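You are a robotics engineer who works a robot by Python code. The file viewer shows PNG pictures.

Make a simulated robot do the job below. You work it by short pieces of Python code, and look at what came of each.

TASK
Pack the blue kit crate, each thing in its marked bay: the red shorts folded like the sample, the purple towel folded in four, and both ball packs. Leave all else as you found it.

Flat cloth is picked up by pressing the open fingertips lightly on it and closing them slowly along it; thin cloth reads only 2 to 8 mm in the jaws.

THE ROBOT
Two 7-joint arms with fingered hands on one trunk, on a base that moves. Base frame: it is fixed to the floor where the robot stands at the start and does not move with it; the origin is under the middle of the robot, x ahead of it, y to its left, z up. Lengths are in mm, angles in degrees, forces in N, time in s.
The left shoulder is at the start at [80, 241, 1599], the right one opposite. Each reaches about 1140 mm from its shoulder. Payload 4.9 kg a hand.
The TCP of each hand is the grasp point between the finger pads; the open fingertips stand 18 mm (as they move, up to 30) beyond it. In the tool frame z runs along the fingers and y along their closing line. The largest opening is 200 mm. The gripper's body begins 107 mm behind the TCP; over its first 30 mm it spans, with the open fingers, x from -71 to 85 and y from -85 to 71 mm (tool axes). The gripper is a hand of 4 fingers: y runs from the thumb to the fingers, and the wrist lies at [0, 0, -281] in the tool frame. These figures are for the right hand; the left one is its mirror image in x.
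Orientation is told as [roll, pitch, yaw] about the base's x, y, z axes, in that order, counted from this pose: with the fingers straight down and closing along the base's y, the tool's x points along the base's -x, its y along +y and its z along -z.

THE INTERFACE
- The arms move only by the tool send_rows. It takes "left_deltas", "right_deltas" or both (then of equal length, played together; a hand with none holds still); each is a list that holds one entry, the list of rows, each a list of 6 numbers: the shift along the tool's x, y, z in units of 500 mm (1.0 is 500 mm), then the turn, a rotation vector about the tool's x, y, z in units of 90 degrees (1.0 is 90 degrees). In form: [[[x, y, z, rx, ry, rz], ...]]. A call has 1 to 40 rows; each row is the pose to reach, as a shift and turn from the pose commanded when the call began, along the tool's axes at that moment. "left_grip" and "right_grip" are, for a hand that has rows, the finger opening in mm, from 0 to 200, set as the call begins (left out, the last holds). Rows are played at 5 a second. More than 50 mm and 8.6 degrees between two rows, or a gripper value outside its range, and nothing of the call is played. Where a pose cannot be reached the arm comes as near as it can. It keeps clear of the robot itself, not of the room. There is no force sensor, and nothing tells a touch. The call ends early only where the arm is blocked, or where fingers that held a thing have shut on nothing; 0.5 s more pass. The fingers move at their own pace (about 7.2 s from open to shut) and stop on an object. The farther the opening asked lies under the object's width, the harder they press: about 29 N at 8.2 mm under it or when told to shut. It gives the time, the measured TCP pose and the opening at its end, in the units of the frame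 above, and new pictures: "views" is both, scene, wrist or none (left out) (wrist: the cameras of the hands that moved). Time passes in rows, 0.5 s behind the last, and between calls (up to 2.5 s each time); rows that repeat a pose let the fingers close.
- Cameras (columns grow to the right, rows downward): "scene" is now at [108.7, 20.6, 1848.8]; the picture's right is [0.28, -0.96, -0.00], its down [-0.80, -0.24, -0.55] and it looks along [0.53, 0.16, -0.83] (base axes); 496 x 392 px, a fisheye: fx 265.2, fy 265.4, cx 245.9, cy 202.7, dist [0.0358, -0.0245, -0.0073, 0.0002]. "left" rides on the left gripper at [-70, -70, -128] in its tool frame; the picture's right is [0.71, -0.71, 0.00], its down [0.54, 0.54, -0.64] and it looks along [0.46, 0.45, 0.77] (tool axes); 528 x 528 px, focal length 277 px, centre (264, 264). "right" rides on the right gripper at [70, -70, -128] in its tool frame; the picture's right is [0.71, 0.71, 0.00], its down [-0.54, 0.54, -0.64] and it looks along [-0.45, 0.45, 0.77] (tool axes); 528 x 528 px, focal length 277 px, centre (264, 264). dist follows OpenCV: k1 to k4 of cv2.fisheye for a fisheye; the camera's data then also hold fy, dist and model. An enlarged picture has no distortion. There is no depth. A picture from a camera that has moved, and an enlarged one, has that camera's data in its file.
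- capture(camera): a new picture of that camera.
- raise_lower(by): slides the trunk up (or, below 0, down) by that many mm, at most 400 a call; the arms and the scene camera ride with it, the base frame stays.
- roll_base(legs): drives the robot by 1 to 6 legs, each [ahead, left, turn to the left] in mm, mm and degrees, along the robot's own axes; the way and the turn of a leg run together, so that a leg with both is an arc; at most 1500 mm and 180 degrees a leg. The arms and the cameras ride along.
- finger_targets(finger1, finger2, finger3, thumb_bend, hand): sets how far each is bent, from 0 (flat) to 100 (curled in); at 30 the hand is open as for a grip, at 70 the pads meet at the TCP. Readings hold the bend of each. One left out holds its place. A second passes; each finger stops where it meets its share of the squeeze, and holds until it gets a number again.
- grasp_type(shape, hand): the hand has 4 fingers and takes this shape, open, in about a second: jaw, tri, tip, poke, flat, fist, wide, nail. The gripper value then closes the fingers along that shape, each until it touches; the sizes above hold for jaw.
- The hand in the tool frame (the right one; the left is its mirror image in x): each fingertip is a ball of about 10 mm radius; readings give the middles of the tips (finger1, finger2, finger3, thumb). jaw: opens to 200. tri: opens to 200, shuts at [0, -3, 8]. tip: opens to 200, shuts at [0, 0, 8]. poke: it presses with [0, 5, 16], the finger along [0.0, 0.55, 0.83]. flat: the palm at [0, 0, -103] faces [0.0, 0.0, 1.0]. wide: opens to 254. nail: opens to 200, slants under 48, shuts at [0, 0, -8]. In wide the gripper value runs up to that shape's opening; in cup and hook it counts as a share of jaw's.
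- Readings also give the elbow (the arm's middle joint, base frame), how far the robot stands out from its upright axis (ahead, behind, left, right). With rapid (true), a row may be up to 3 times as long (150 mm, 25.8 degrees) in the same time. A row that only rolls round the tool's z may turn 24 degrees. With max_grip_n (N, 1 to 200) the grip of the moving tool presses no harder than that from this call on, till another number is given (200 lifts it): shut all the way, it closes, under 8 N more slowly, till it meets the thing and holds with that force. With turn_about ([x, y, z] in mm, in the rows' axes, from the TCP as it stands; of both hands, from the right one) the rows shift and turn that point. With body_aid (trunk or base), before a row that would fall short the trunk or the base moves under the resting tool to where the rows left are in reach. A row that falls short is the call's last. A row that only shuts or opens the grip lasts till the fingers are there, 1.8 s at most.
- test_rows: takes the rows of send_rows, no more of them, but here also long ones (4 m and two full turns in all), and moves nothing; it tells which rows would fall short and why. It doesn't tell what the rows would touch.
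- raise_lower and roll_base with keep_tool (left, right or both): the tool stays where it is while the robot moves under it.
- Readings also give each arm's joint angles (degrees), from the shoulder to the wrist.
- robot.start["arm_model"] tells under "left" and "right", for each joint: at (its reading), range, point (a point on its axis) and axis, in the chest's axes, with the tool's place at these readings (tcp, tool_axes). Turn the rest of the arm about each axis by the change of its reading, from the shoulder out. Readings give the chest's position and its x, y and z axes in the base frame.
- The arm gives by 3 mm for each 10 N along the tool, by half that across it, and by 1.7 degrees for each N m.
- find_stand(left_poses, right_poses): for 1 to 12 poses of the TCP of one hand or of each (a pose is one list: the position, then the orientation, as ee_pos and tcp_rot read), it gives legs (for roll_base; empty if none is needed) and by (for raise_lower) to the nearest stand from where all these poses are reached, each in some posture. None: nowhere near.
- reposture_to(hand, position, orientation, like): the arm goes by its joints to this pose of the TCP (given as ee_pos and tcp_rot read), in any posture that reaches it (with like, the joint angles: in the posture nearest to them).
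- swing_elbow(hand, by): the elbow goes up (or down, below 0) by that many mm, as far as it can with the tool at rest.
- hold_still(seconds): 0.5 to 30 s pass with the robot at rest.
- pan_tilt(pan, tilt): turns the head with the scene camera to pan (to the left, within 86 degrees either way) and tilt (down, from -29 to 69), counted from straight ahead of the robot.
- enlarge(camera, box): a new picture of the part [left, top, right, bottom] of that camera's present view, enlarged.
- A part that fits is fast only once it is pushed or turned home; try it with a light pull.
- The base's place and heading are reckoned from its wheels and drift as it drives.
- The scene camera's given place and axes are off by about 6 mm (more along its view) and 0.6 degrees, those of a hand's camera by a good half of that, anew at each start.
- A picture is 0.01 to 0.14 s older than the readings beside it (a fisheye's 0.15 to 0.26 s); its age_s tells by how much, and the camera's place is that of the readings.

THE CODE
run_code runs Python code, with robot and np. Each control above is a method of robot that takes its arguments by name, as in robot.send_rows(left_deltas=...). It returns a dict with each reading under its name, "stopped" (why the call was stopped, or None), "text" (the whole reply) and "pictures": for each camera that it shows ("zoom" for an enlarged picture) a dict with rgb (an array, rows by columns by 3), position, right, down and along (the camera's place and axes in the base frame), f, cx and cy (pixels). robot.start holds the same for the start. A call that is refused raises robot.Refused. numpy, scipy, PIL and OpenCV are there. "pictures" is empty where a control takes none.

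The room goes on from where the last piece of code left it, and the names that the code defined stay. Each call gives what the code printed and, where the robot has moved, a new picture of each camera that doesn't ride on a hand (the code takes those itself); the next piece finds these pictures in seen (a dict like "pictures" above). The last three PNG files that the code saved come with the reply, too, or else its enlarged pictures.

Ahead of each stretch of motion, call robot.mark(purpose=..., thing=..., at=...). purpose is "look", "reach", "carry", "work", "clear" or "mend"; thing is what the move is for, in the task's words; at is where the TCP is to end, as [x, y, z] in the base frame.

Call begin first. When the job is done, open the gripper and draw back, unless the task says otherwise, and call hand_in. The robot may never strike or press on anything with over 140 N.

Request:
begin()

```text
The code runs in /workdir/runs/start0.
t: 0.0
left_ee_pos: [528.8, 423.3, 1017.0]
left_tcp_rot: [0.0, -0.1, 0.0]
left_grip_width: 199.8
left_shape: jaw
left_bend: [30.0, 30.0, 30.0, 30.0]
left_fingertips: [[-110.3, -0.5, 8.8], [-0.1, 109.8, 8.4], [110.3, 0.3, 7.6], [0.1, -110.0, 7.9]]
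left_joint angles: [-44.0, 43.7, 98.8, 109.4, -43.4, -98.0, 24.3]
left_elbow: [328.0, 59.0, 1271.0]
right_ee_pos: [583.8, -62.9, 997.8]
right_tcp_rot: [0.0, 0.0, 0.0]
right_grip_width: 199.8
right_shape: jaw
right_bend: [30.0, 30.0, 30.0, 30.0]
right_fingertips: [[109.3, -0.1, 7.8], [0.2, 108.9, 7.4], [-109.3, -0.1, 7.4], [-0.8, -109.9, 7.5]]
right_joint angles: [39.6, 39.2, -88.8, 99.8, 39.5, -98.2, -34.2]
right_elbow: [325.0, -389.0, 1253.0]
trunk travel left (down, up): [-617.0, 223.0]
robot x, y, heading: [2.2, 1.7, -0.2]
stands out: [700.0, 300.0, 540.0, 480.0]
chest position: [6.5, -0.4, 1598.7]
chest axes: [[1.0, -0.0001, -0.0041], [0.0001, 1.0, 0.0002], [0.0041, -0.0002, 1.0]]
head pan, tilt: [16.5, 56.2]
at 0 s; pictures: scene
```

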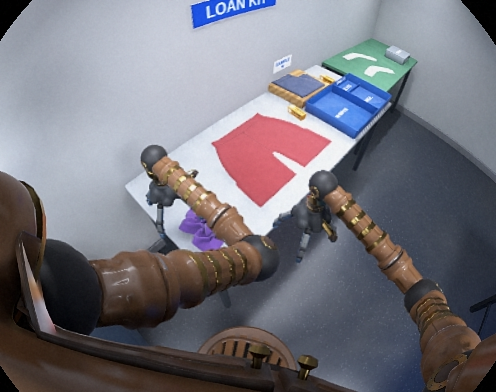

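```python
from PIL import Image
import json
print({k:(v if k!='pictures' else None) for k,v in robot.start.items() if k not in ('text',)})
p=robot.start['pictures']['scene']
print({k:v for k,v in p.items() if k!='rgb'})
def save(pic,name,scale=1):
    im=Image.fromarray(pic['rgb'])
    if scale!=1: im=im.resize((int(im.width*scale),int(im.height*scale)),Image.LANCZOS)
    im.save(name)
r=robot.enlarge(camera='scene',box=[255,35,425,150]); z1=r['pictures']['zoom']; save(z1,'z1.png')
print(r['text'])
r=robot.enlarge(camera='scene',box=[180,90,350,230]); z2=r['pictures']['zoom']; save(z2,'z2.png')
r=robot.enlarge(camera='scene',box=[110,140,280,290]); z3=r['pictures']['zoom']; save(z3,'z3.png')
```

```text
{'stopped': None, 't': 0.0, 'left_ee_pos': [528.8, 423.3, 1017.0], 'left_tcp_rot': [0.0, -0.1, 0.0], 'left_grip_width': 199.8, 'left_shape': 'jaw', 'left_bend': [30.0, 30.0, 30.0, 30.0], 'left_fingertips': [[-110.3, -0.5, 8.8], [-0.1, 109.8, 8.4], [110.3, 0.3, 7.6], [0.1, -110.0, 7.9]], 'left_joint angles': [-44.0, 43.7, 98.8, 109.4, -43.4, -98.0, 24.3], 'left_elbow': [328.0, 59.0, 1271.0], 'right_ee_pos': [583.8, -62.9, 997.8], 'right_tcp_rot': [0.0, 0.0, 0.0], 'right_grip_width': 199.8, 'right_shape': 'jaw', 'right_bend': [30.0, 30.0, 30.0, 30.0], 'right_fingertips': [[109.3, -0.1, 7.8], [0.2, 108.9, 7.4], [-109.3, -0.1, 7.4], [-0.8, -109.9, 7.5]], 'right_joint angles': [39.6, 39.2, -88.8, 99.8, 39.5, -98.2, -34.2], 'right_elbow': [325.0, -389.0, 1253.0], 'trunk travel left (down, up)': [-617.0, 223.0], 'robot x, y, heading': [2.2, 1.7, -0.2], 'stands out': [700.0, 300.0, 540.0, 480.0], 'chest position': [6.5, -0.4, 1598.7], 'chest axes': [[1.0, -0.0001, -0.0041], [0.0001, 1.0, 0.0002], [0.0041, -0.0002, 1.0]], 'head pan, tilt': [16.5, 56.2], 'pictures': None, 'arm_model':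 {'left': {'at': [-43.97, 43.73, 98.78, 109.44, -43.36, -98.01, 24.28], 'range': [[-107.0, 107.0], [-66.0, 124.0], [-147.0, 147.0], [2.0, 147.0], [-164.0, 164.0], [-115.0, 115.0], [-172.0, 172.0]], 'point': [[73.0, 241.3, 110.7], [73.5, 241.3, 0.4], [140.6, 176.9, -96.3], [322.4, 59.2, -326.1], [404.0, 170.6, -336.8], [517.9, 424.0, -296.8], [518.5, 423.9, -366.8]], 'axis': [[-0.0041, 0.0002, 1.0], [-0.6943, -0.7197, -0.0027], [-0.5005, 0.4801, 0.7204], [0.6172, -0.3857, 0.6858], [-0.4059, -0.9027, -0.1425], [0.9115, -0.4112, 0.0085], [-0.0091, 0.0006, 1.0]], 'slides': [False, False, False, False, False, False, False], 'tcp': [520.5, 423.8, -577.5], 'tool_axes': [[-1.0, 0.0001, -0.0091], [0.0001, 1.0, -0.0006], [0.0091, -0.0006, -1.0]]}, 'right': {'at': [39.57, 39.19, -88.85, 99.82, 39.52, -98.21, -34.18], 'range': [[-107.0, 107.0], [-66.0, 124.0], [-147.0, 147.0], [2.0, 147.0], [-164.0, 164.0], [-115.0, 115.0], [-172.0, 172.0]], 'point': [[73.0, -240.6, 110.8], [73.5, -240.6, 0.5], [139.3, -294.6, -103.2], [319.6, -389.2, -344.5], [417.6, -292.1, -356.6], [573.5, -62.4, -315.4], [574.1, -62.4, -385.4]], 'axis': [[0.0041, -0.0002, -1.0], [-0.637, -0.7709, -0.0024], [0.4903, -0.4027, -0.7729], [0.582, -0.5089, 0.6343], [0.5556, 0.8184, 0.1468], [0.8268, -0.5625, 0.0062], [0.0075, -0.0001, -1.0]], 'slides': [False, False, False, False, False, False, False], 'tcp': [575.6, -62.4, -596.1], 'tool_axes': [[-1.0, 0.0007, -0.0075], [0.0007, 1.0, -0.0001], [0.0075, -0.0001, -1.0]]}}}
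{'position': array([ 108.7,   20.6, 1848.8]), 'right': array([ 0.2836, -0.959 , -0.0014]), 'down': array([-0.7987, -0.2354, -0.5537]), 'along': array([ 0.5307,  0.1581, -0.8327]), 'f': 265.2, 'cx': 245.9, 'cy': 202.7, 'fy': 265.4, 'dist': array([ 0.0358, -0.0245, -0.0073,  0.0002]), 'model': 'fisheye', 'age_s': 0.233}
2.04 times; it has an f, cx and cy of its own
at 0 s; pictures: z1.png, z2.png, z3.png
```

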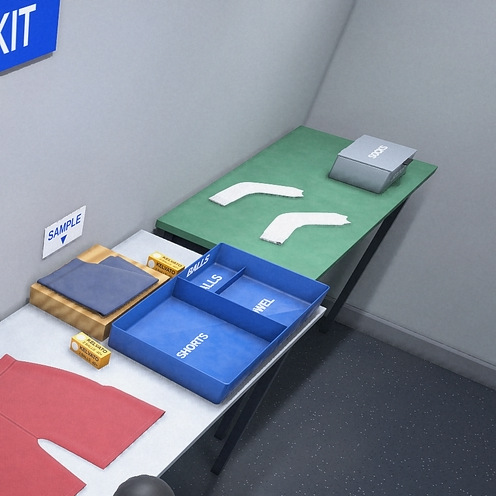

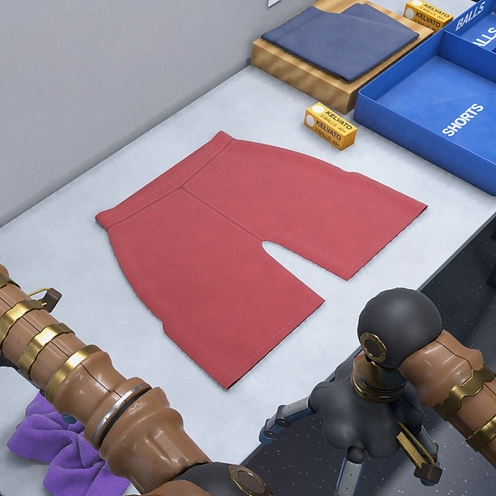

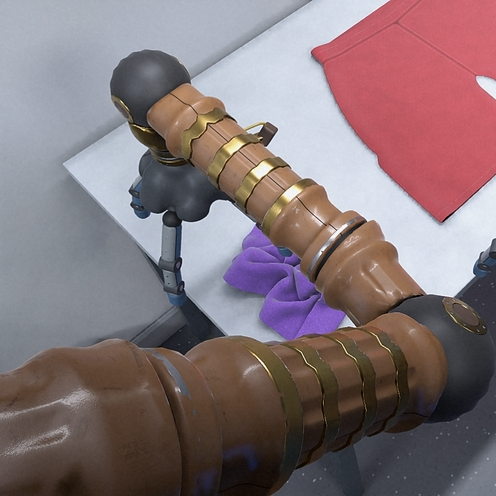

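```python
r=robot.capture(camera='left'); L0=r['pictures']['left']; save(L0,'l.png',1.5)
r=robot.capture(camera='right'); R0=r['pictures']['right']; save(R0,'r.png',1.5)
print({k:v for k,v in L0.items() if k!='rgb'})
print({k:v for k,v in R0.items() if k!='rgb'})
r=robot.enlarge(camera='scene',box=[263,58,333,118]); z4=r['pictures']['zoom']; save(z4,'z4.png',1.5)
print({k:v for k,v in z4.items() if k!='rgb'})
```

```text
{'position': array([ 598.4,  353.6, 1145.6]), 'right': array([-0.7066, -0.7076, -0.0015]), 'down': array([-0.5425,  0.5405,  0.6432]), 'along': array([-0.4542,  0.4553, -0.7657]), 'f': 277.2, 'cx': 264.0, 'cy': 264.0, 'age_s': 0.036}
{'position': array([ 514. , -132.7, 1126.4]), 'right': array([-0.7071,  0.7071,  0.002 ]), 'down': array([0.5422, 0.5404, 0.6434]), 'along': array([ 0.4539,  0.456 , -0.7655]), 'f': 277.2, 'cx': 264.0, 'cy': 264.0, 'age_s': 0.031}
{'position': array([ 108.7,   20.6, 1848.8]), 'right': array([ 0.2836, -0.959 , -0.0014]), 'down': array([-0.7987, -0.2354, -0.5537]), 'along': array([ 0.5307,  0.1581, -0.8327]), 'f': 1602.6, 'cx': -107.3, 'cy': 1012.9, 'age_s': 0.233}
at 0 s; pictures: l.png, r.png, z4.png
```

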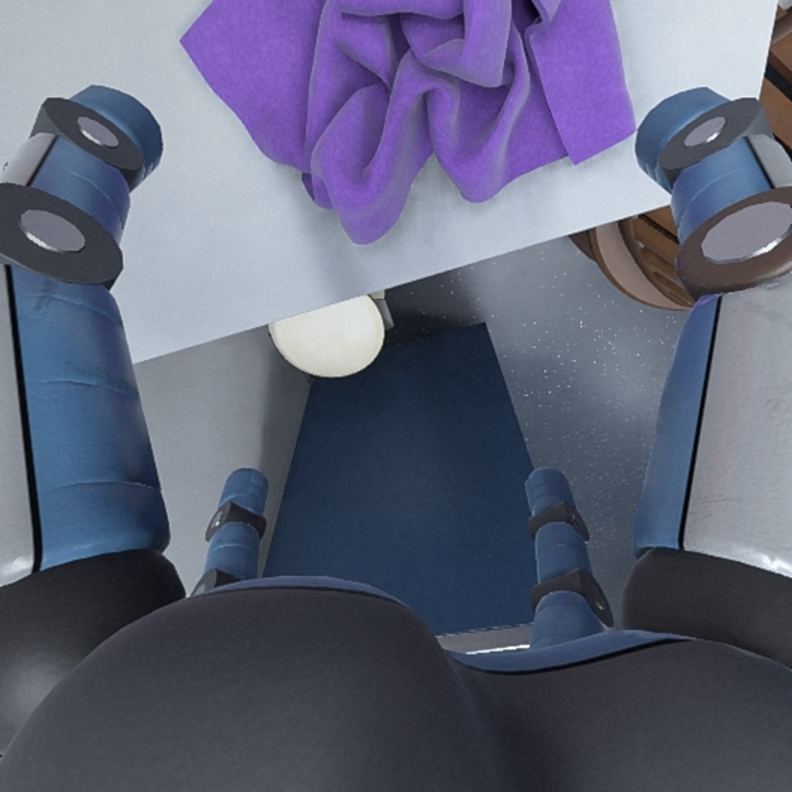

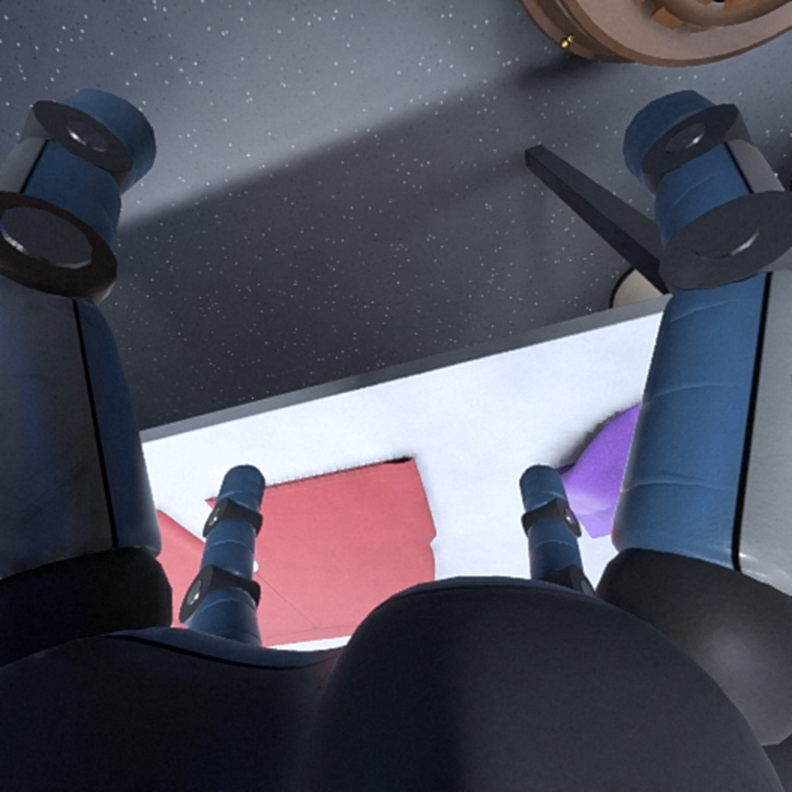

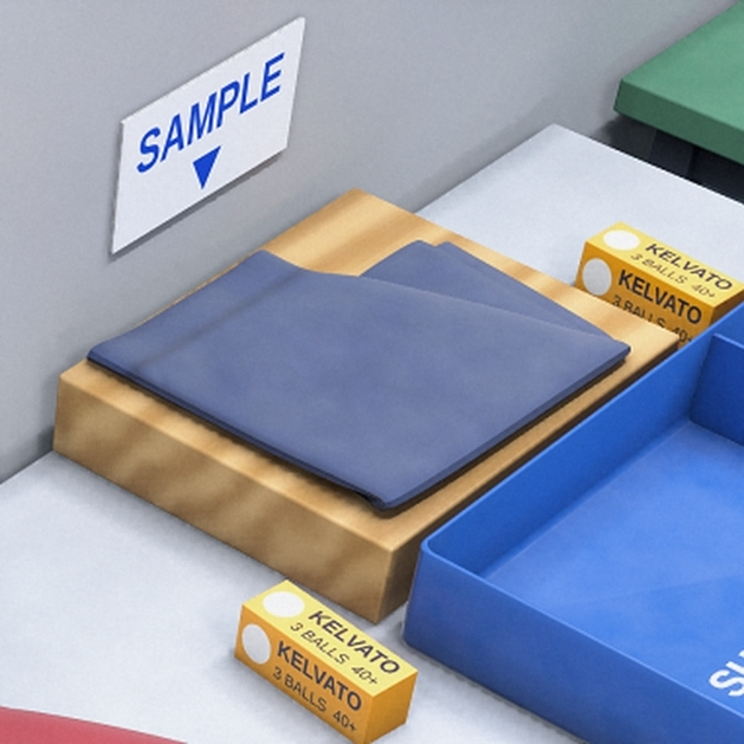

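```python
import cv2
from scipy.spatial.transform import Rotation as Rot
np.set_printoptions(precision=1,suppress=True,linewidth=160)
def ray(pic,u,v):
    if pic.get('model')=='fisheye':
        K=np.array([[pic['f'],0,pic['cx']],[0,pic.get('fy',pic['f']),pic['cy']],[0,0,1.]])
        xd=(u-pic['cx'])/pic['f']; yd=(v-pic['cy'])/pic.get('fy',pic['f'])
        td=np.hypot(xd,yd); t=td; k=pic['dist']
        for _ in range(20): t=td/(1+k[0]*t**2+k[1]*t**4+k[2]*t**6+k[3]*t**8)
        s=np.sin(t)/max(td,1e-9); d=np.array([xd*s,yd*s,np.cos(t)])
    else:
        d=np.array([(u-pic['cx'])/pic['f'],(v-pic['cy'])/pic['f'],1.])
    w=d[0]*np.array(pic['right'])+d[1]*np.array(pic['down'])+d[2]*np.array(pic['along'])
    return np.array(pic['position'],float),w/np.linalg.norm(w)
def onz(pic,u,v,z):
    o,d=ray(pic,u,v); return o+d*(z-o[2])/d[2]
def proj(pic,P):
    P=np.asarray(P,float); q=P-np.array(pic['position'])
    x=q@np.array(pic['right']); y=q@np.array(pic['down']); z=q@np.array(pic['along'])
    if pic.get('model')=='fisheye':
        rr=np.hypot(x,y); t=np.arctan2(rr,z); k=pic['dist']
        td=t*(1+k[0]*t**2+k[1]*t**4+k[2]*t**6+k[3]*t**8); s=td/np.maximum(rr,1e-9)
        return np.stack([pic['cx']+pic['f']*x*s,pic['cy']+pic.get('fy',pic['f'])*y*s],-1)
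    z=np.where(z>1,z,np.nan)
    return np.stack([pic['cx']+pic['f']*x/z,pic['cy']+pic['f']*y/z],-1)
def tri(*obs):
    A=np.zeros((3,3));b=np.zeros(3);rs=[]
    for pic,u,v in obs:
        o,d=ray(pic,u,v);M=np.eye(3)-np.outer(d,d);A+=M;b+=M@o;rs.append((o,M))
    P=np.linalg.solve(A,b);return P,[round(float(np.linalg.norm(M@(P-o))),1) for o,M in rs]
print(tri((z2,228,389),(R0,415/1.5,458/1.5)))
print(tri((z2,325,300),(R0,205/1.5,499/1.5)))
print(tri((z2,162,322),(R0,431/1.5,544/1.5)))
print(tri((z2,263,241),(R0,258/1.5,568/1.5)))
```

```text
(array([763.8, 144.7, 801.8]), [5.1, 5.1])
(array([1037.4,   17.6,  779.9]), [1.8, 1.8])
(array([879.5, 303.7, 796.8]), [3.3, 3.3])
(array([1153.3,  173.2,  781.1]), [6.0, 6.0])
at 0 s; pictures: none, as the robot has not moved
```

```python
from PIL import ImageDraw
def ortho(pics,z,org,ang,ur,vr,res=1.5,grid=100,name=None,marks=None):
    # view: u along direction ang (picture right), v = 90deg left of it (picture up)
    eu=np.array([np.cos(np.radians(ang)),np.sin(np.radians(ang)),0]);ev=np.array([-eu[1],eu[0],0])
    us=np.arange(ur[0],ur[1],res);vs=np.arange(vr[1],vr[0],-res)
    U,V=np.meshgrid(us,vs);P=np.array([org[0],org[1],z])+U[...,None]*eu+V[...,None]*ev
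    out=np.zeros(U.shape+(3,),np.uint8)
    for pic in pics:
        uv=proj(pic,P).astype(np.float32);h,w=pic['rgb'].shape[:2]
        ok=(uv[...,0]>=0)&(uv[...,0]<=w-1)&(uv[...,1]>=0)&(uv[...,1]<=h-1)
        uv=np.nan_to_num(uv,nan=-10)
        im=cv2.remap(np.ascontiguousarray(pic['rgb']),uv[...,0],uv[...,1],cv2.INTER_CUBIC);out[ok]=im[ok]
    im=Image.fromarray(out);d=ImageDraw.Draw(im,'RGBA')
    if grid:
        for u in np.arange(np.ceil(ur[0]/grid)*grid,ur[1],grid):
            x=(u-ur[0])/res;d.line([(x,0),(x,im.height)],fill=(0,0,0,60));d.text((x+2,2),str(int(u)),fill=(255,255,0,255))
        for v in np.arange(np.ceil(vr[0]/grid)*grid,vr[1],grid):
            y=(vr[1]-v)/res;d.line([(0,y),(im.width,y)],fill=(0,0,0,60));d.text((2,y+2),str(int(v)),fill=(255,255,0,255))
    if marks is not None:
        for m in marks:
            x=(m[0]-ur[0])/res;y=(vr[1]-m[1])/res;d.ellipse([x-3,y-3,x+3,y+3],outline=(0,255,0,255))
    if name: im.save(name)
    return out
S0=robot.start['pictures']['scene']
_=ortho([S0,z3,z1,z2],790,(0,0),0,(200,2600),(-900,900),res=2,name='o.png')
```

```text
at 0 s; pictures: o.png
```

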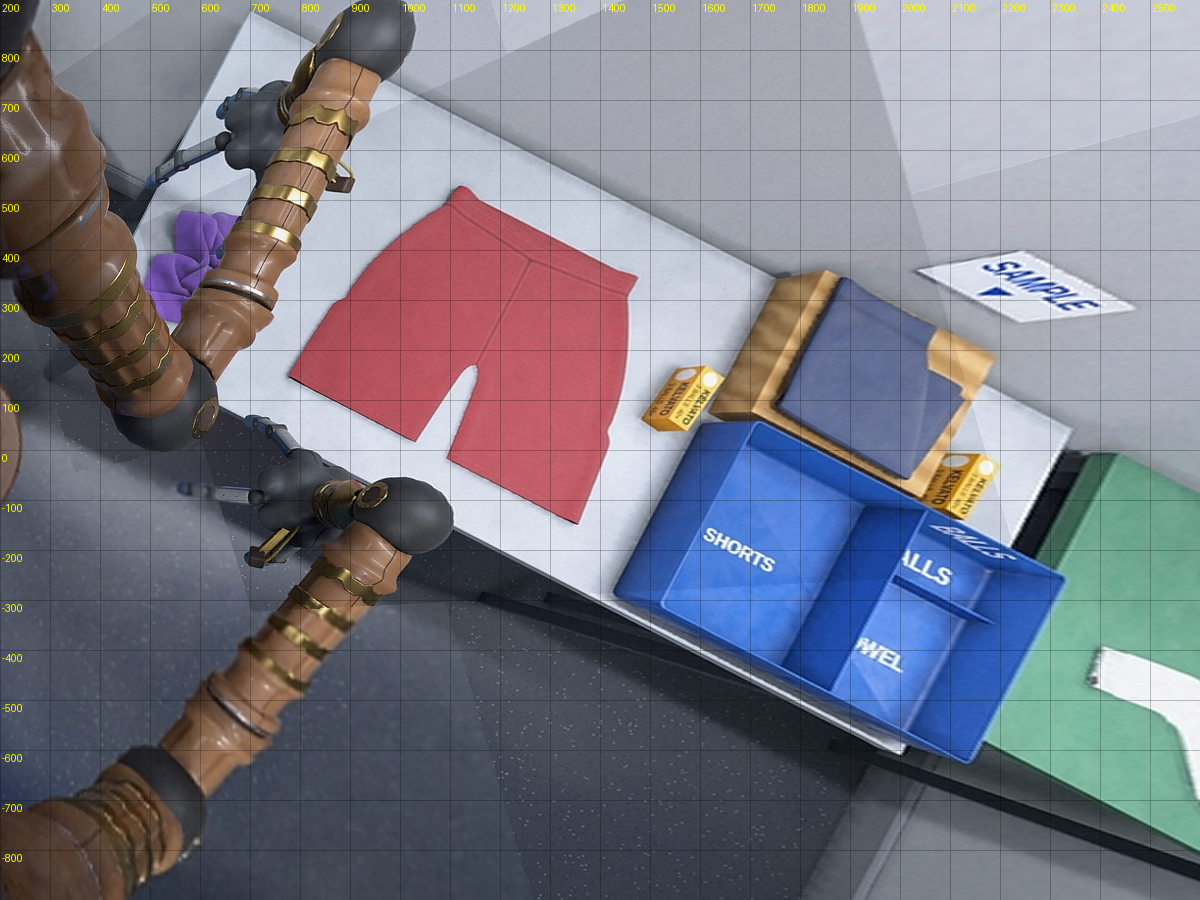

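```python
for nm,(u,v) in {'leg1':(218,470),'leg2':(218,437),'legG':(322,332)}.items(): print(nm,onz(z1,u,v,0))
print('legR0',onz(R0,535/1.5,150/1.5,0))
r=robot.enlarge(camera='scene',box=[170,270,330,392]); z5=r['pictures']['zoom']; save(z5,'z5.png',1.5)
r=robot.enlarge(camera='left',box=[328,0,528,220]); z6=r['pictures']['zoom']; save(z6,'z6.png',1.3)
_=ortho([S0],0,(0,0),0,(-600,3000),(-2400,900),res=4,grid=200,name='o.png')
for z in (100,200,300,400,500): print(z,onz(S0,248,327,z),onz(R0,690/1.5,65/1.5,z),onz(R0,560/1.5,45/1.5,z),onz(L0,620/1.5,290/1.5,z))
```

```text
leg1 [1967.1 -542.3    0. ]
leg2 [2178.3 -531.8    0. ]
legG [ 3167.  -1043.9     0. ]
legR0 [412.5 233.8   0. ]
100 [316.7  70.6 100. ] [129.8 290.1 100. ] [292.1  86.  100. ] [-184.3  282.   100. ]
200 [304.8  67.8 200. ] [167.3 248.9 200. ] [313.8  64.7 200. ] [-109.5  288.9  200. ]
300 [292.9  64.9 300. ] [204.7 207.8 300. ] [335.4  43.4 300. ] [-34.6 295.7 300. ]
400 [281.  62. 400.] [242.1 166.6 400. ] [357.   22.1 400. ] [ 40.2 302.6 400. ]
500 [269.1  59.2 500. ] [279.5 125.4 500. ] [378.6   0.8 500. ] [115.1 309.4 500. ]
at 0 s; pictures: z5.png, z6.png, o.png
```

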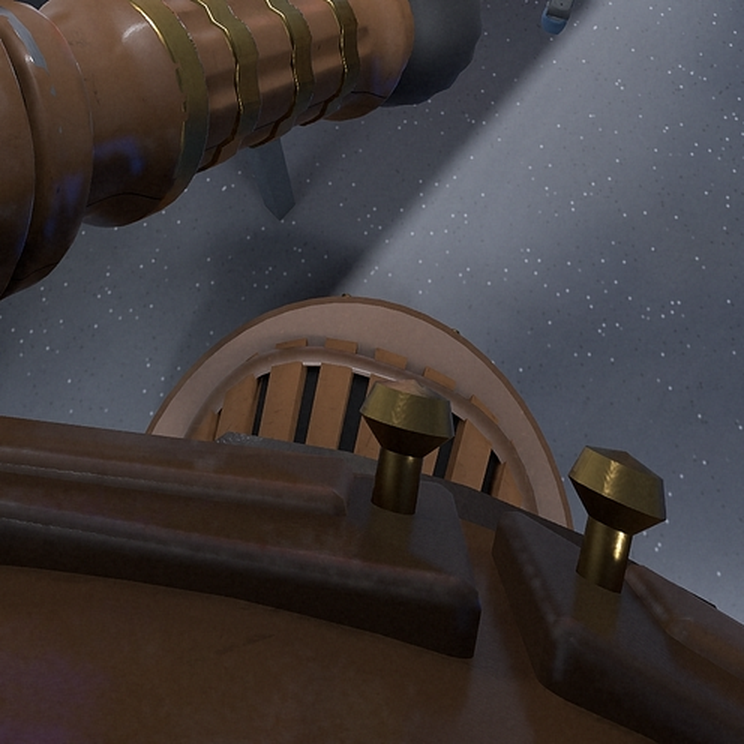

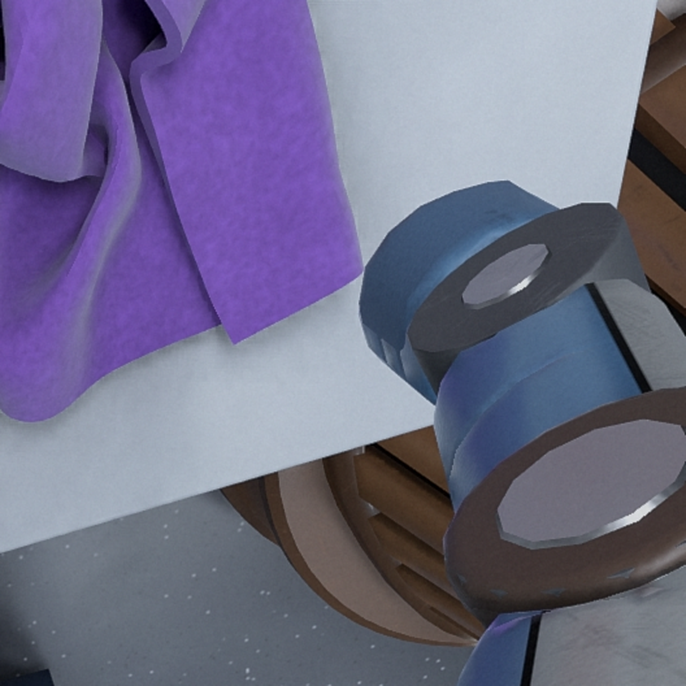

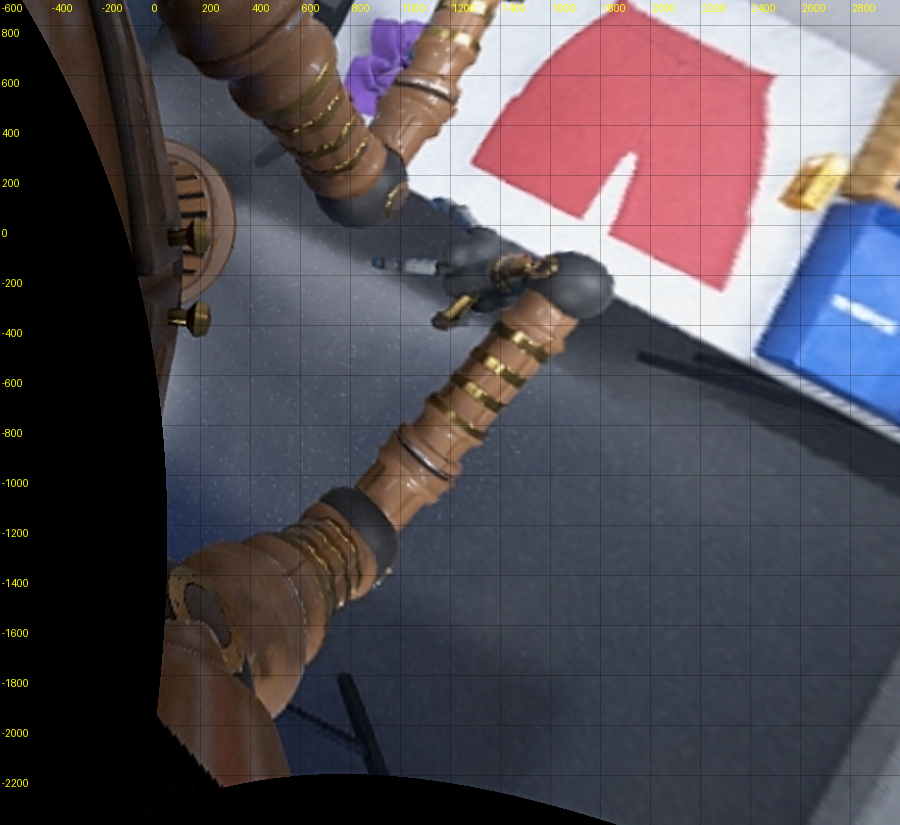

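```python
AM=robot.start['arm_model']
def fk(h,q):
    m=AM[h];Rc=np.eye(3);t=np.zeros(3);pts=[];axs=[]
    for i in range(7):
        p=np.array(m['point'][i]);a=np.array(m['axis'][i]);a=a/np.linalg.norm(a)
        pts.append(Rc@p+t);axs.append(Rc@a)
        Ri=Rot.from_rotvec(a*np.radians(q[i]-m['at'][i])).as_matrix()
        t=Rc@(p-Ri@p)+t;Rc=Rc@Ri
    return Rc@np.array(m['tcp'])+t,Rc@np.array(m['tool_axes']).T,np.array(pts),np.array(axs)
R0T=np.diag([-1.,1,-1])
def rpy2R(r): return Rot.from_euler('xyz',r,degrees=True).as_matrix()@R0T
def R2rpy(R): return Rot.from_matrix(R@R0T.T).as_euler('xyz',degrees=True)
def ik(h,p,R,q0,it=60):
    q=np.array(q0,float);rg=np.array(AM[h]['range'])
    for _ in range(it):
        P,Rr,pts,axs=fk(h,q)
        e=np.r_[p-P,300*Rot.from_matrix(R@Rr.T).as_rotvec()]
        if np.linalg.norm(e)<0.3:break
        J=np.vstack([np.cross(axs,P-pts).T,300*axs.T])
        dq=np.degrees(J.T@np.linalg.solve(J@J.T+400*np.eye(6),e));dq*=min(1,15/np.abs(dq).max())
        q=np.clip(q+dq,rg[:,0]+1,rg[:,1]-1)
    return q,np.linalg.norm(e)
for h in ('left','right'):
    for e in (2,20,40,60,100,147):
        q=np.array(AM[h]['at']);q[3]=e;P,R_,pts,_=fk(h,q);print(h,e,np.linalg.norm(pts[5]-pts[1]).round())
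TO=np.array([369.,225.]);TA=-27.0;TZ=790.
def T2B(u,v,z=None):
    c,s=np.cos(np.radians(TA)),np.sin(np.radians(TA))
    return np.array([TO[0]+c*u-s*v,TO[1]+s*u+c*v,TZ if z is None else z])
def B2T(P):
    c,s=np.cos(np.radians(TA)),np.sin(np.radians(TA));d=np.asarray(P)[:2]-TO
    return np.array([c*d[0]+s*d[1],-s*d[0]+c*d[1],P[2] if len(P)>2 else 0])
_=ortho([S0,z3,z1,z2],790,TO,TA,(-100,2000),(-100,850),res=1.6,name='o.png')
```

```text
left 2 861.0
left 20 861.0
left 40 837.0
left 60 786.0
left 100 617.0
left 147 325.0
right 2 861.0
right 20 861.0
right 40 836.0
right 60 786.0
right 100 617.0
right 147 325.0
at 0 s; pictures: o.png
```

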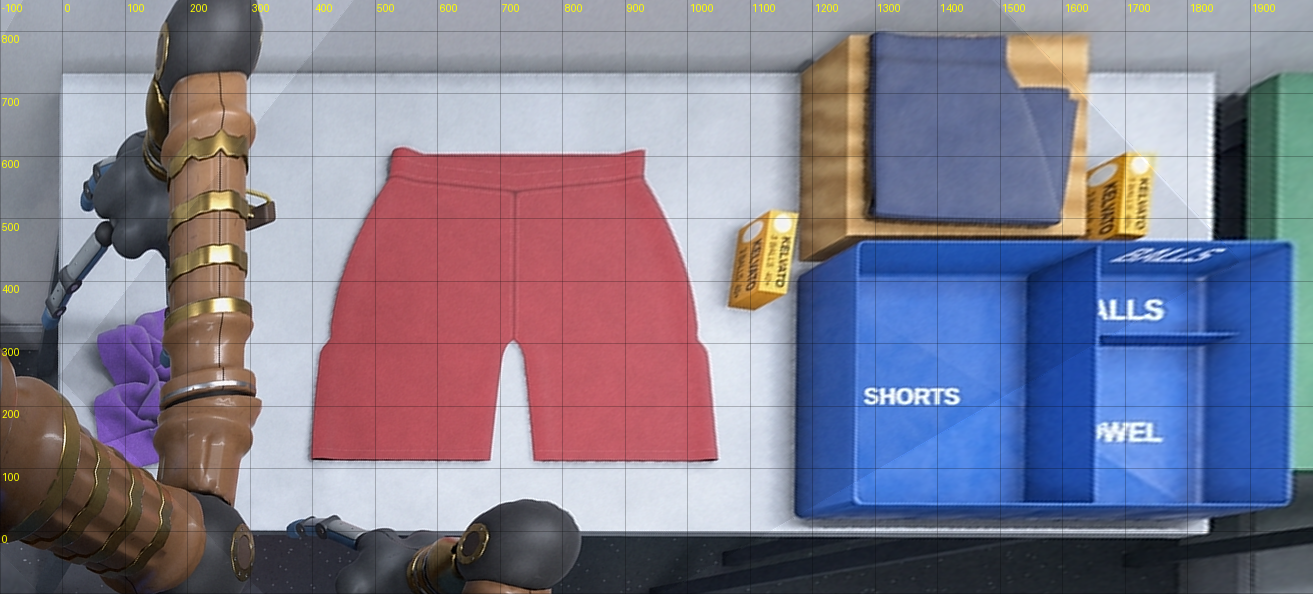

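```python
def segd(a,b,c,d):
    t=np.linspace(0,1,9)[:,None];A=a+(b-a)*t;C=c+(d-c)*t
    return np.linalg.norm(A[:,None]-C[None],axis=-1).min()
def elbows(S,W,L1=449,L2=415,n=24):
    d=W-S;D=np.linalg.norm(d)
    if D>850 or D<330:return []
    a=(L1**2-L2**2+D*D)/(2*D);r=np.sqrt(max(L1**2-a*a,0));e=d/D
    dn=np.array([0,0,-1.]);dn-=e*(dn@e);dn/=np.linalg.norm(dn);sd=np.cross(e,dn)
    return [S+a*e+r*(np.cos(t)*dn+np.sin(t)*sd) for t in np.radians(np.linspace(-100,100,11))]
def evalstand(cu,cv,phi,zs,path):
    # phi: heading left of table normal
    f=np.array([-np.sin(np.radians(phi)),np.cos(np.radians(phi)),0]);l=np.array([-f[1],f[0],0])
    C=np.array([cu,cv,zs]);SL=C+78*f+241*l;SR=C+78*f-241*l;worst=1e9;rmax=0
    for (pl,al),(pr,ar) in path:
        WL=pl-281*al;WR=pr-281*ar;rmax=max(rmax,np.linalg.norm(WL-SL),np.linalg.norm(WR-SR))
        EL=[e for e in elbows(SL,WL) if np.degrees(np.arccos((WL-e)@al/415))<110 and e[2]>930]
        ER=[e for e in elbows(SR,WR) if np.degrees(np.arccos((WR-e)@ar/415))<110 and e[2]>930]
        if not EL or not ER:return -1,rmax
        el=EL[len(EL)//2];er=ER[len(ER)//2]
        m=min(segd(a,b,c,d) for a,b in ((SL,el),(el,WL),(WL,pl)) for c,d in ((SR,er),(er,WR),(WR,pr)))
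        worst=min(worst,m)
    return worst,rmax
dn=np.array([0,0,-1.])
def foldpath(tilt):
    out=[]
    for t in np.linspace(0,1,5):
        c=np.cos(np.pi*t);s=np.sin(np.pi*t)
        pl=np.array([723+300*c,140,810+200*s]);pr=np.array([727+180*c,580,810+130*s])
        a=np.radians(tilt*t);ar=np.array([-0.3*np.sin(a),0.95*np.sin(a),-np.cos(a)])
        out.append(((pl,dn),(pr,ar)))
    return out
for tilt in (0,25):
  res=[]
  for cu in range(650,1200,50):
    for cv in (-300,-250):
      for phi in (15,30,45,60):
        for zs in (1300,1400):
            w,rm=evalstand(cu,cv,phi,zs,foldpath(tilt))
            if w>0:res.append((round(w),round(rm),cu,cv,phi,zs))
  res.sort(reverse=True);print(tilt,[r for r in res if r[1]<825][:14])
```

```text
0 [(58, 821, 650, -250, 15, 1400), (52, 807, 700, -250, 45, 1400), (49, 792, 700, -300, 30, 1300), (46, 824, 750, -300, 60, 1400), (45, 764, 800, -300, 60, 1300), (42, 789, 650, -250, 15, 1300), (41, 824, 700, -300, 30, 1400), (41, 808, 700, -300, 45, 1300), (41, 725, 800, -250, 60, 1300), (40, 810, 700, -250, 15, 1300), (40, 798, 800, -300, 60, 1400), (39, 820, 650, -300, 30, 1300), (39, 788, 750, -250, 60, 1400), (38, 813, 750, -300, 30, 1300)]
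25 [(69, 818, 650, -300, 15, 1400), (66, 811, 1100, -250, 60, 1400), (64, 793, 650, -250, 15, 1400), (59, 815, 700, -300, 30, 1400), (58, 786, 700, -250, 30, 1400), (53, 823, 650, -250, 30, 1400), (52, 783, 700, -300, 30, 1300), (52, 725, 800, -250, 60, 1300), (51, 818, 700, -250, 60, 1400), (50, 752, 700, -250, 30, 1300), (48, 820, 650, -300, 30, 1300), (48, 764, 800, -300, 60, 1300), (47, 804, 700, -300, 15, 1400), (46, 808, 750, -300, 45, 1400)]
at 0 s; pictures: none, as the robot has not moved
```

```python
def evalstand(cu,cv,phi,zs,path,det=False):
    f=np.array([-np.sin(np.radians(phi)),np.cos(np.radians(phi)),0]);l=np.array([-f[1],f[0],0])
    C=np.array([cu,cv,zs]);SL=C+78*f+241*l;SR=C+78*f-241*l;worst=1e9;rmax=0;D=[]
    for (pl,al),(pr,ar) in path:
        WL=pl-281*al;WR=pr-281*ar;rmax=max(rmax,np.linalg.norm(WL-SL),np.linalg.norm(WR-SR))
        EL=[e for e in elbows(SL,WL) if np.degrees(np.arccos((WL-e)@al/415))<110 and e[2]>950]
        ER=[e for e in elbows(SR,WR) if np.degrees(np.arccos((WR-e)@ar/415))<110 and e[2]>950]
        if not EL or not ER:return -1,rmax
        el=max(EL,key=lambda e:e@l);er=min(ER,key=lambda e:e@l)
        m=min(segd(a,b,c,d) for a,b in ((SL,el),(el,WL),(WL,pl)) for c,d in ((SR,er),(er,WR),(WR,pr)))
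        worst=min(worst,m);D.append((round(m),round(np.linalg.norm(WL-SL)),round(np.linalg.norm(WR-SR))))
    return (worst,rmax) if not det else D
for tilt in (0,25,40):
  res=[]
  for cu in range(750,1400,50):
    for cv in (-300,-250):
      for phi in (0,15,30,45,60,75):
        for zs in (1300,1400):
            w,rm=evalstand(cu,cv,phi,zs,foldpath(tilt))
            if w>0:res.append((round(w),round(rm),cu,cv,phi,zs))
  res.sort(reverse=True);print(tilt,[r for r in res if r[1]<820][:14])
```

```text
0 [(195, 802, 950, -250, 60, 1400), (187, 807, 1000, -250, 75, 1400), (180, 797, 850, -250, 45, 1400), (176, 812, 900, -300, 60, 1400), (176, 799, 1000, -250, 60, 1300), (175, 774, 900, -250, 60, 1400), (169, 781, 950, -250, 75, 1400), (165, 804, 1050, -250, 75, 1300), (164, 804, 750, -250, 30, 1400), (161, 812, 800, -300, 45, 1400), (161, 772, 800, -250, 45, 1400), (159, 789, 850, -300, 60, 1400), (157, 749, 850, -250, 60, 1400), (156, 807, 950, -300, 60, 1300)]
25 [(283, 811, 1100, -250, 60, 1400), (276, 813, 1150, -250, 60, 1300), (262, 799, 1000, -250, 45, 1400), (255, 798, 1050, -250, 45, 1300), (253, 812, 1050, -300, 60, 1400), (252, 777, 1050, -250, 60, 1400), (252, 775, 1100, -250, 60, 1300), (247, 809, 1100, -300, 60, 1300), (236, 794, 900, -250, 30, 1400), (234, 799, 950, -300, 45, 1400), (233, 790, 950, -250, 30, 1300), (233, 766, 950, -250, 45, 1400), (228, 795, 1000, -300, 45, 1300), (228, 762, 1000, -250, 45, 1300)]
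40 [(293, 804, 1050, -250, 45, 1400), (285, 805, 1100, -250, 60, 1400), (278, 800, 1100, -250, 45, 1300), (276, 805, 1150, -250, 60, 1300), (266, 794, 950, -250, 30, 1400), (264, 799, 1000, -300, 45, 1400), (264, 769, 1000, -250, 45, 1400), (257, 812, 1050, -300, 60, 1400), (255, 762, 1050, -250, 45, 1300), (254, 776, 1050, -250, 60, 1400), (252, 787, 1000, -250, 30, 1300), (252, 772, 1100, -250, 60, 1300), (247, 809, 1100, -300, 60, 1300), (247, 792, 1050, -300, 45, 1300)]
at 0 s; pictures: none, as the robot has not moved
```

```python
pick=[((np.array([1025,140,810.]),dn),(np.array([912,578,810.]),dn)),((np.array([880,140,1030.]),dn),(np.array([815,578,950.]),dn))]
place=[((np.array([425,140,815.]),dn),(np.array([540,578,815.]),dn)),((np.array([570,140,1030.]),dn),(np.array([640,578,950.]),dn))]
for nm,pa in (('pick',pick),('place',place)):
  res=[]
  for cu in range(450,1450,50):
    for cv in (-290,):
      for phi in (0,15,30,45,60,75):
        for zs in (1350,1400,1450):
            w,rm=evalstand(cu,cv,phi,zs,pa)
            if w>0:res.append((round(w),round(rm),cu,cv,phi,zs))
  res.sort(reverse=True);print(nm,[r for r in res if r[1]<800][:16])
_=ortho([S0,R0],0,(0,0),0,(-700,1500),(-1400,500),res=3,grid=200,name='o.png')
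```

```text
pick [(337, 794, 1200, -290, 60, 1450), (337, 783, 1250, -290, 75, 1450), (335, 793, 1300, -290, 75, 1400), (325, 778, 1200, -290, 60, 1400), (325, 765, 1250, -290, 75, 1400), (324, 798, 1250, -290, 60, 1350), (323, 784, 1300, -290, 75, 1350), (320, 773, 1150, -290, 60, 1450), (315, 763, 1200, -290, 75, 1450), (314, 796, 1100, -290, 45, 1450), (313, 752, 1150, -290, 60, 1400), (310, 769, 1200, -290, 60, 1350), (310, 741, 1200, -290, 75, 1400), (306, 755, 1250, -290, 75, 1350), (305, 776, 1100, -290, 45, 1400), (303, 793, 1150, -290, 45, 1350)]
place [(403, 787, 900, -290, 60, 1350), (391, 792, 950, -290, 75, 1350), (377, 786, 800, -290, 45, 1350), (371, 780, 850, -290, 60, 1400), (366, 762, 850, -290, 60, 1350), (359, 787, 900, -290, 75, 1400), (354, 769, 900, -290, 75, 1350), (346, 782, 750, -290, 45, 1400), (345, 797, 700, -290, 30, 1350), (345, 780, 800, -290, 60, 1450), (341, 764, 750, -290, 45, 1350), (334, 758, 800, -290, 60, 1400), (333, 788, 850, -290, 75, 1450), (329, 740, 800, -290, 60, 1350), (322, 783, 700, -290, 45, 1450), (322, 767, 850, -290, 75, 1400)]
at 0 s; pictures: o.png
```

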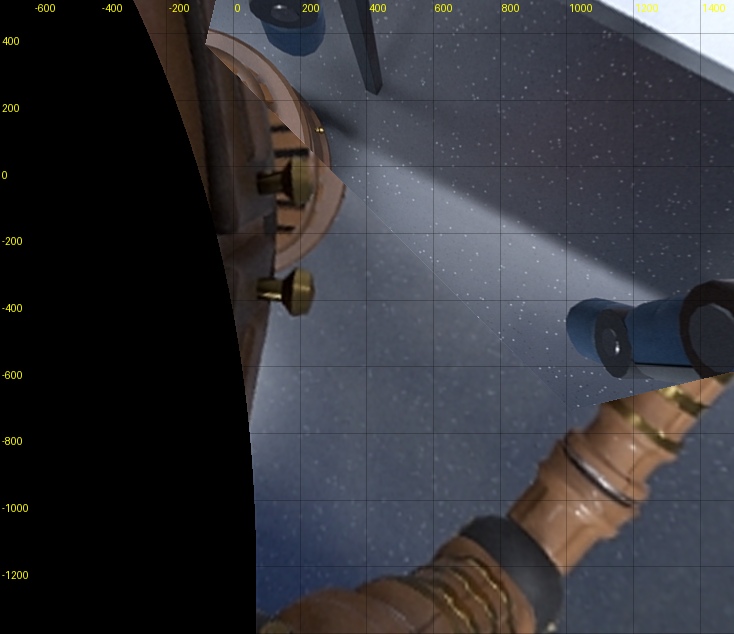

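```python
ST=dict(robot.start)
def upd(r):
    global ST
    for k,v in r.items():
        if k not in('pictures','text'): ST[k]=v
    if r.get('stopped'): print('STOPPED:',r['stopped'])
    return r
def legto(frm,to):
    x,y,h=frm;th=np.radians(to[2]-h);c,s=np.cos(np.radians(h)),np.sin(np.radians(h))
    d=np.array([c*(to[0]-x)+s*(to[1]-y),-s*(to[0]-x)+c*(to[1]-y)])
    if abs(th)>1e-4:
        V=np.array([[np.sin(th),-(1-np.cos(th))],[1-np.cos(th),np.sin(th)]])/th;d=np.linalg.solve(V,d)
    return [float(d[0]),float(d[1]),float(np.degrees(th))]
def stand(u,v,phi):
    p=T2B(u,v);return [p[0],p[1],TA+90+phi]
p0=ST['robot x, y, heading'];p1=[300,-170,0];p2=stand(800,-400,0)
legs=[legto(p0,p1),legto(p1,p2)];print(legs,p2)
robot.mark(purpose='reach',thing='red shorts',at=T2B(912,578,900).tolist())
r=upd(robot.roll_base(legs=legs));print(r['text'])
S1=r['pictures']['scene']
```

```text
[[298.09937064894785, -171.18006660601645, 0.2], [360.0264898995167, -621.1949326986442, 63.0]] [np.float64(900.2090194548755), np.float64(-494.59500946698455), 63.0]
t: 6.7
left_ee_pos: [785.2, 163.5, 1016.9]
left_tcp_rot: [0.0, 0.0, 62.6]
left_grip_width: 199.8
left_shape: jaw
left_bend: [30.0, 30.0, 30.0, 30.0]
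left_fingertips: [[-110.3, -0.5, 8.8], [-0.1, 109.8, 8.4], [110.3, 0.3, 7.6], [0.1, -110.0, 7.9]]
left_joint angles: [-43.9, 43.7, 98.7, 109.4, -43.4, -98.0, 24.3]
left_elbow: [1016.0, -183.0, 1271.0]
right_ee_pos: [1242.1, -11.4, 997.4]
right_tcp_rot: [0.0, 0.1, 62.5]
right_grip_width: 199.8
right_shape: jaw
right_bend: [30.0, 30.0, 30.0, 30.0]
right_fingertips: [[109.3, -0.1, 7.8], [0.2, 108.9, 7.4], [-109.3, -0.1, 7.4], [-0.8, -109.9, 7.5]]
right_joint angles: [39.5, 39.2, -88.8, 99.7, 39.6, -98.2, -34.2]
right_elbow: [1412.0, -392.0, 1253.0]
trunk travel left (down, up): [-617.0, 223.0]
robot x, y, heading: [916.8, -500.9, 62.5]
stands out: [700.0, 300.0, 540.0, 480.0]
chest position: [921.1, -495.2, 1598.7]
chest axes: [[0.4604, 0.8877, -0.0045], [-0.8877, 0.4604, 0.0004], [0.0025, 0.0038, 1.0]]
head pan, tilt: [16.5, 56.2]
cut short: leg 2
at 7 s; pictures: scene
```

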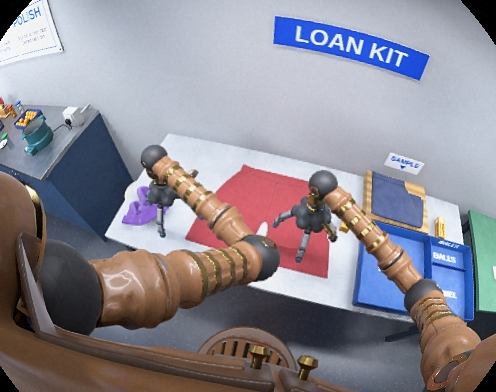

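```python
def zoom(box,cam='scene',name=None,scale=1.5):
    z=robot.enlarge(camera=cam,box=[int(b) for b in box])['pictures']['zoom']
    if name: save(z,name,scale)
    return z
zs1=zoom([360,160,434,234],name='z1.png',scale=1.8)
za=zoom([330,150,490,330]);zb=zoom([180,140,350,300]);zc=zoom([90,110,250,270])
L1=robot.capture(camera='left')['pictures']['left'];R1=robot.capture(camera='right')['pictures']['right']
Image.fromarray(np.hstack([L1['rgb'],R1['rgb']])).save('w.png')
_=ortho([S1,za,zb,zc],790,TO,TA,(-100,2000),(-100,850),res=1.6,name='o.png')
```

```text
at 7 s; pictures: z1.png, w.png, o.png
```

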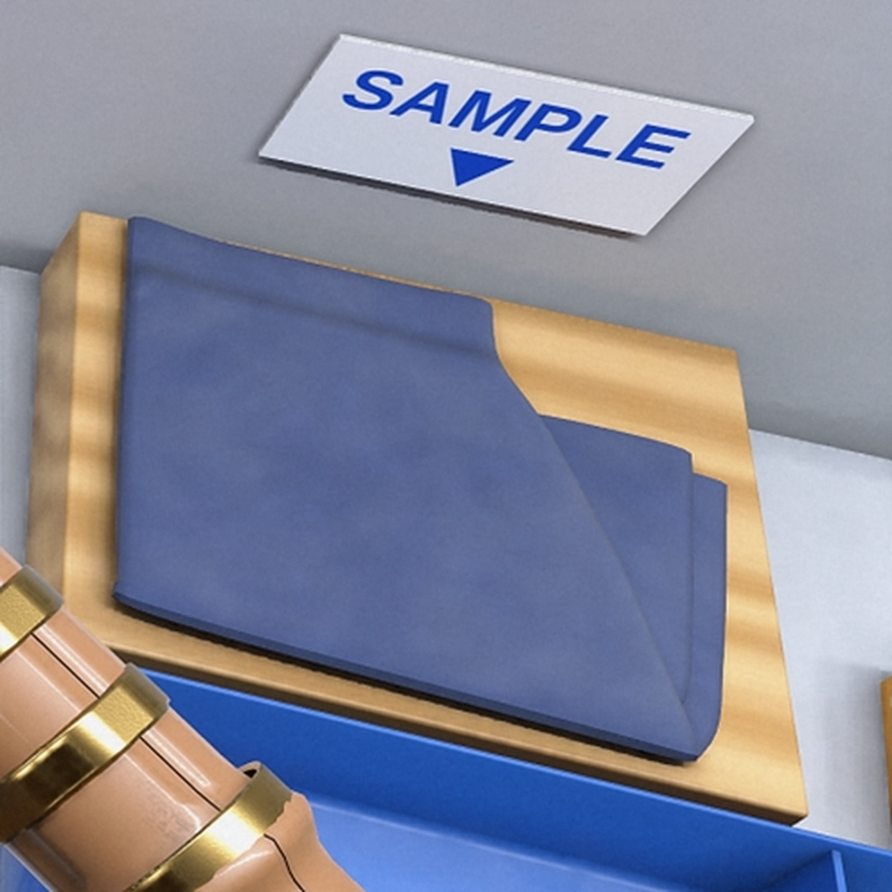

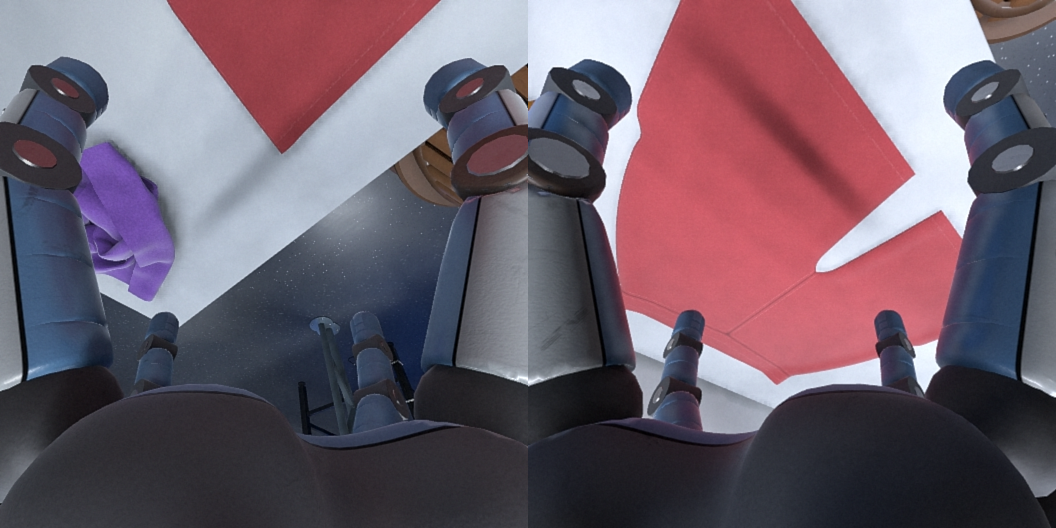

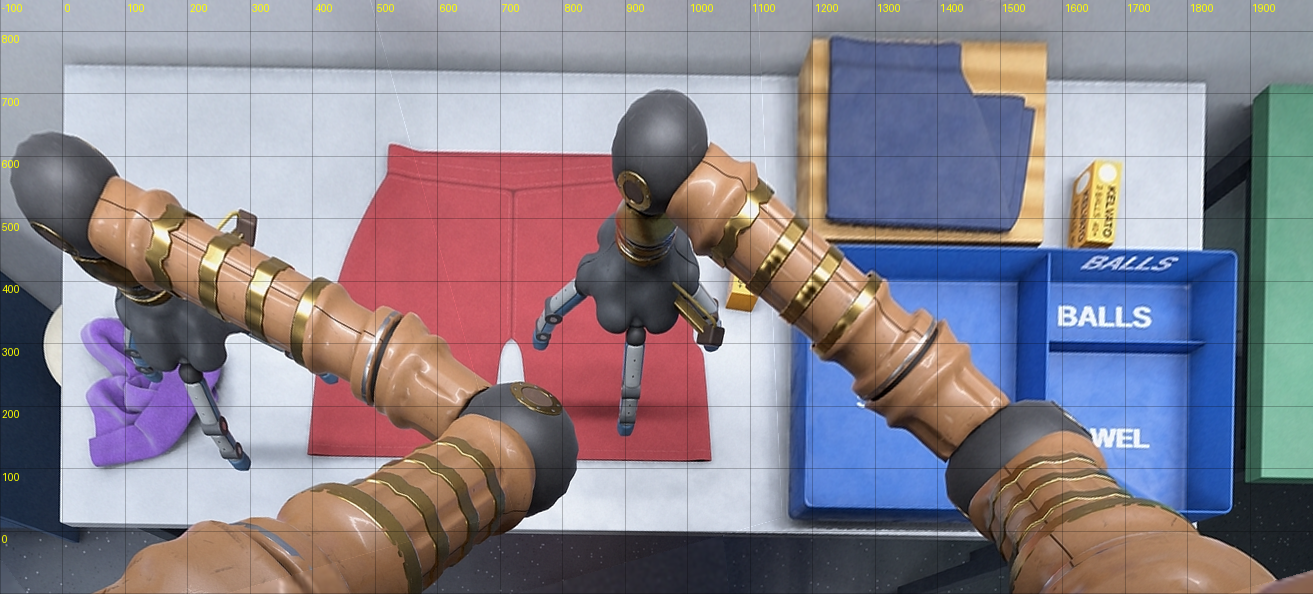

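```python
a=zoom([240,100,330,190],'left');b=zoom([330,140,440,250],'right')
Image.fromarray(np.hstack([a['rgb'],b['rgb']])).save('w.png')
o1=ortho([L1],790,TO,TA,(0,1100),(-50,650),res=1.6)
o2=ortho([R1],790,TO,TA,(350,1100),(-50,650),res=1.6)
Image.fromarray(np.hstack([o1,o2])).save('o.png')
def T2pix(pic,u,v,z=790): return proj(pic,T2B(u,v,z))
def triT(*obs):
    P,e=tri(*[(pic,*T2pix(pic,u,v)) for pic,u,v in obs]);return B2T(P),e
print(triT((S1,393,122),(L1,*B2T(onz(L1,282,153,790))[:2])))
print(triT((S1,718,307),(R1,*B2T(onz(R1,816-528,270,790))[:2])))
print(triT((S1,522,619),(R1,*B2T(onz(R1,776-528,384,790))[:2])))
```

```text
(array([404.6, 112.3, 815.7]), [1.7, 1.7])
(array([718.2, 302.5, 790.2]), [3.8, 3.8])
(array([524.4, 608. , 800.8]), [1.4, 1.4])
at 7 s; pictures: w.png, o.png
```

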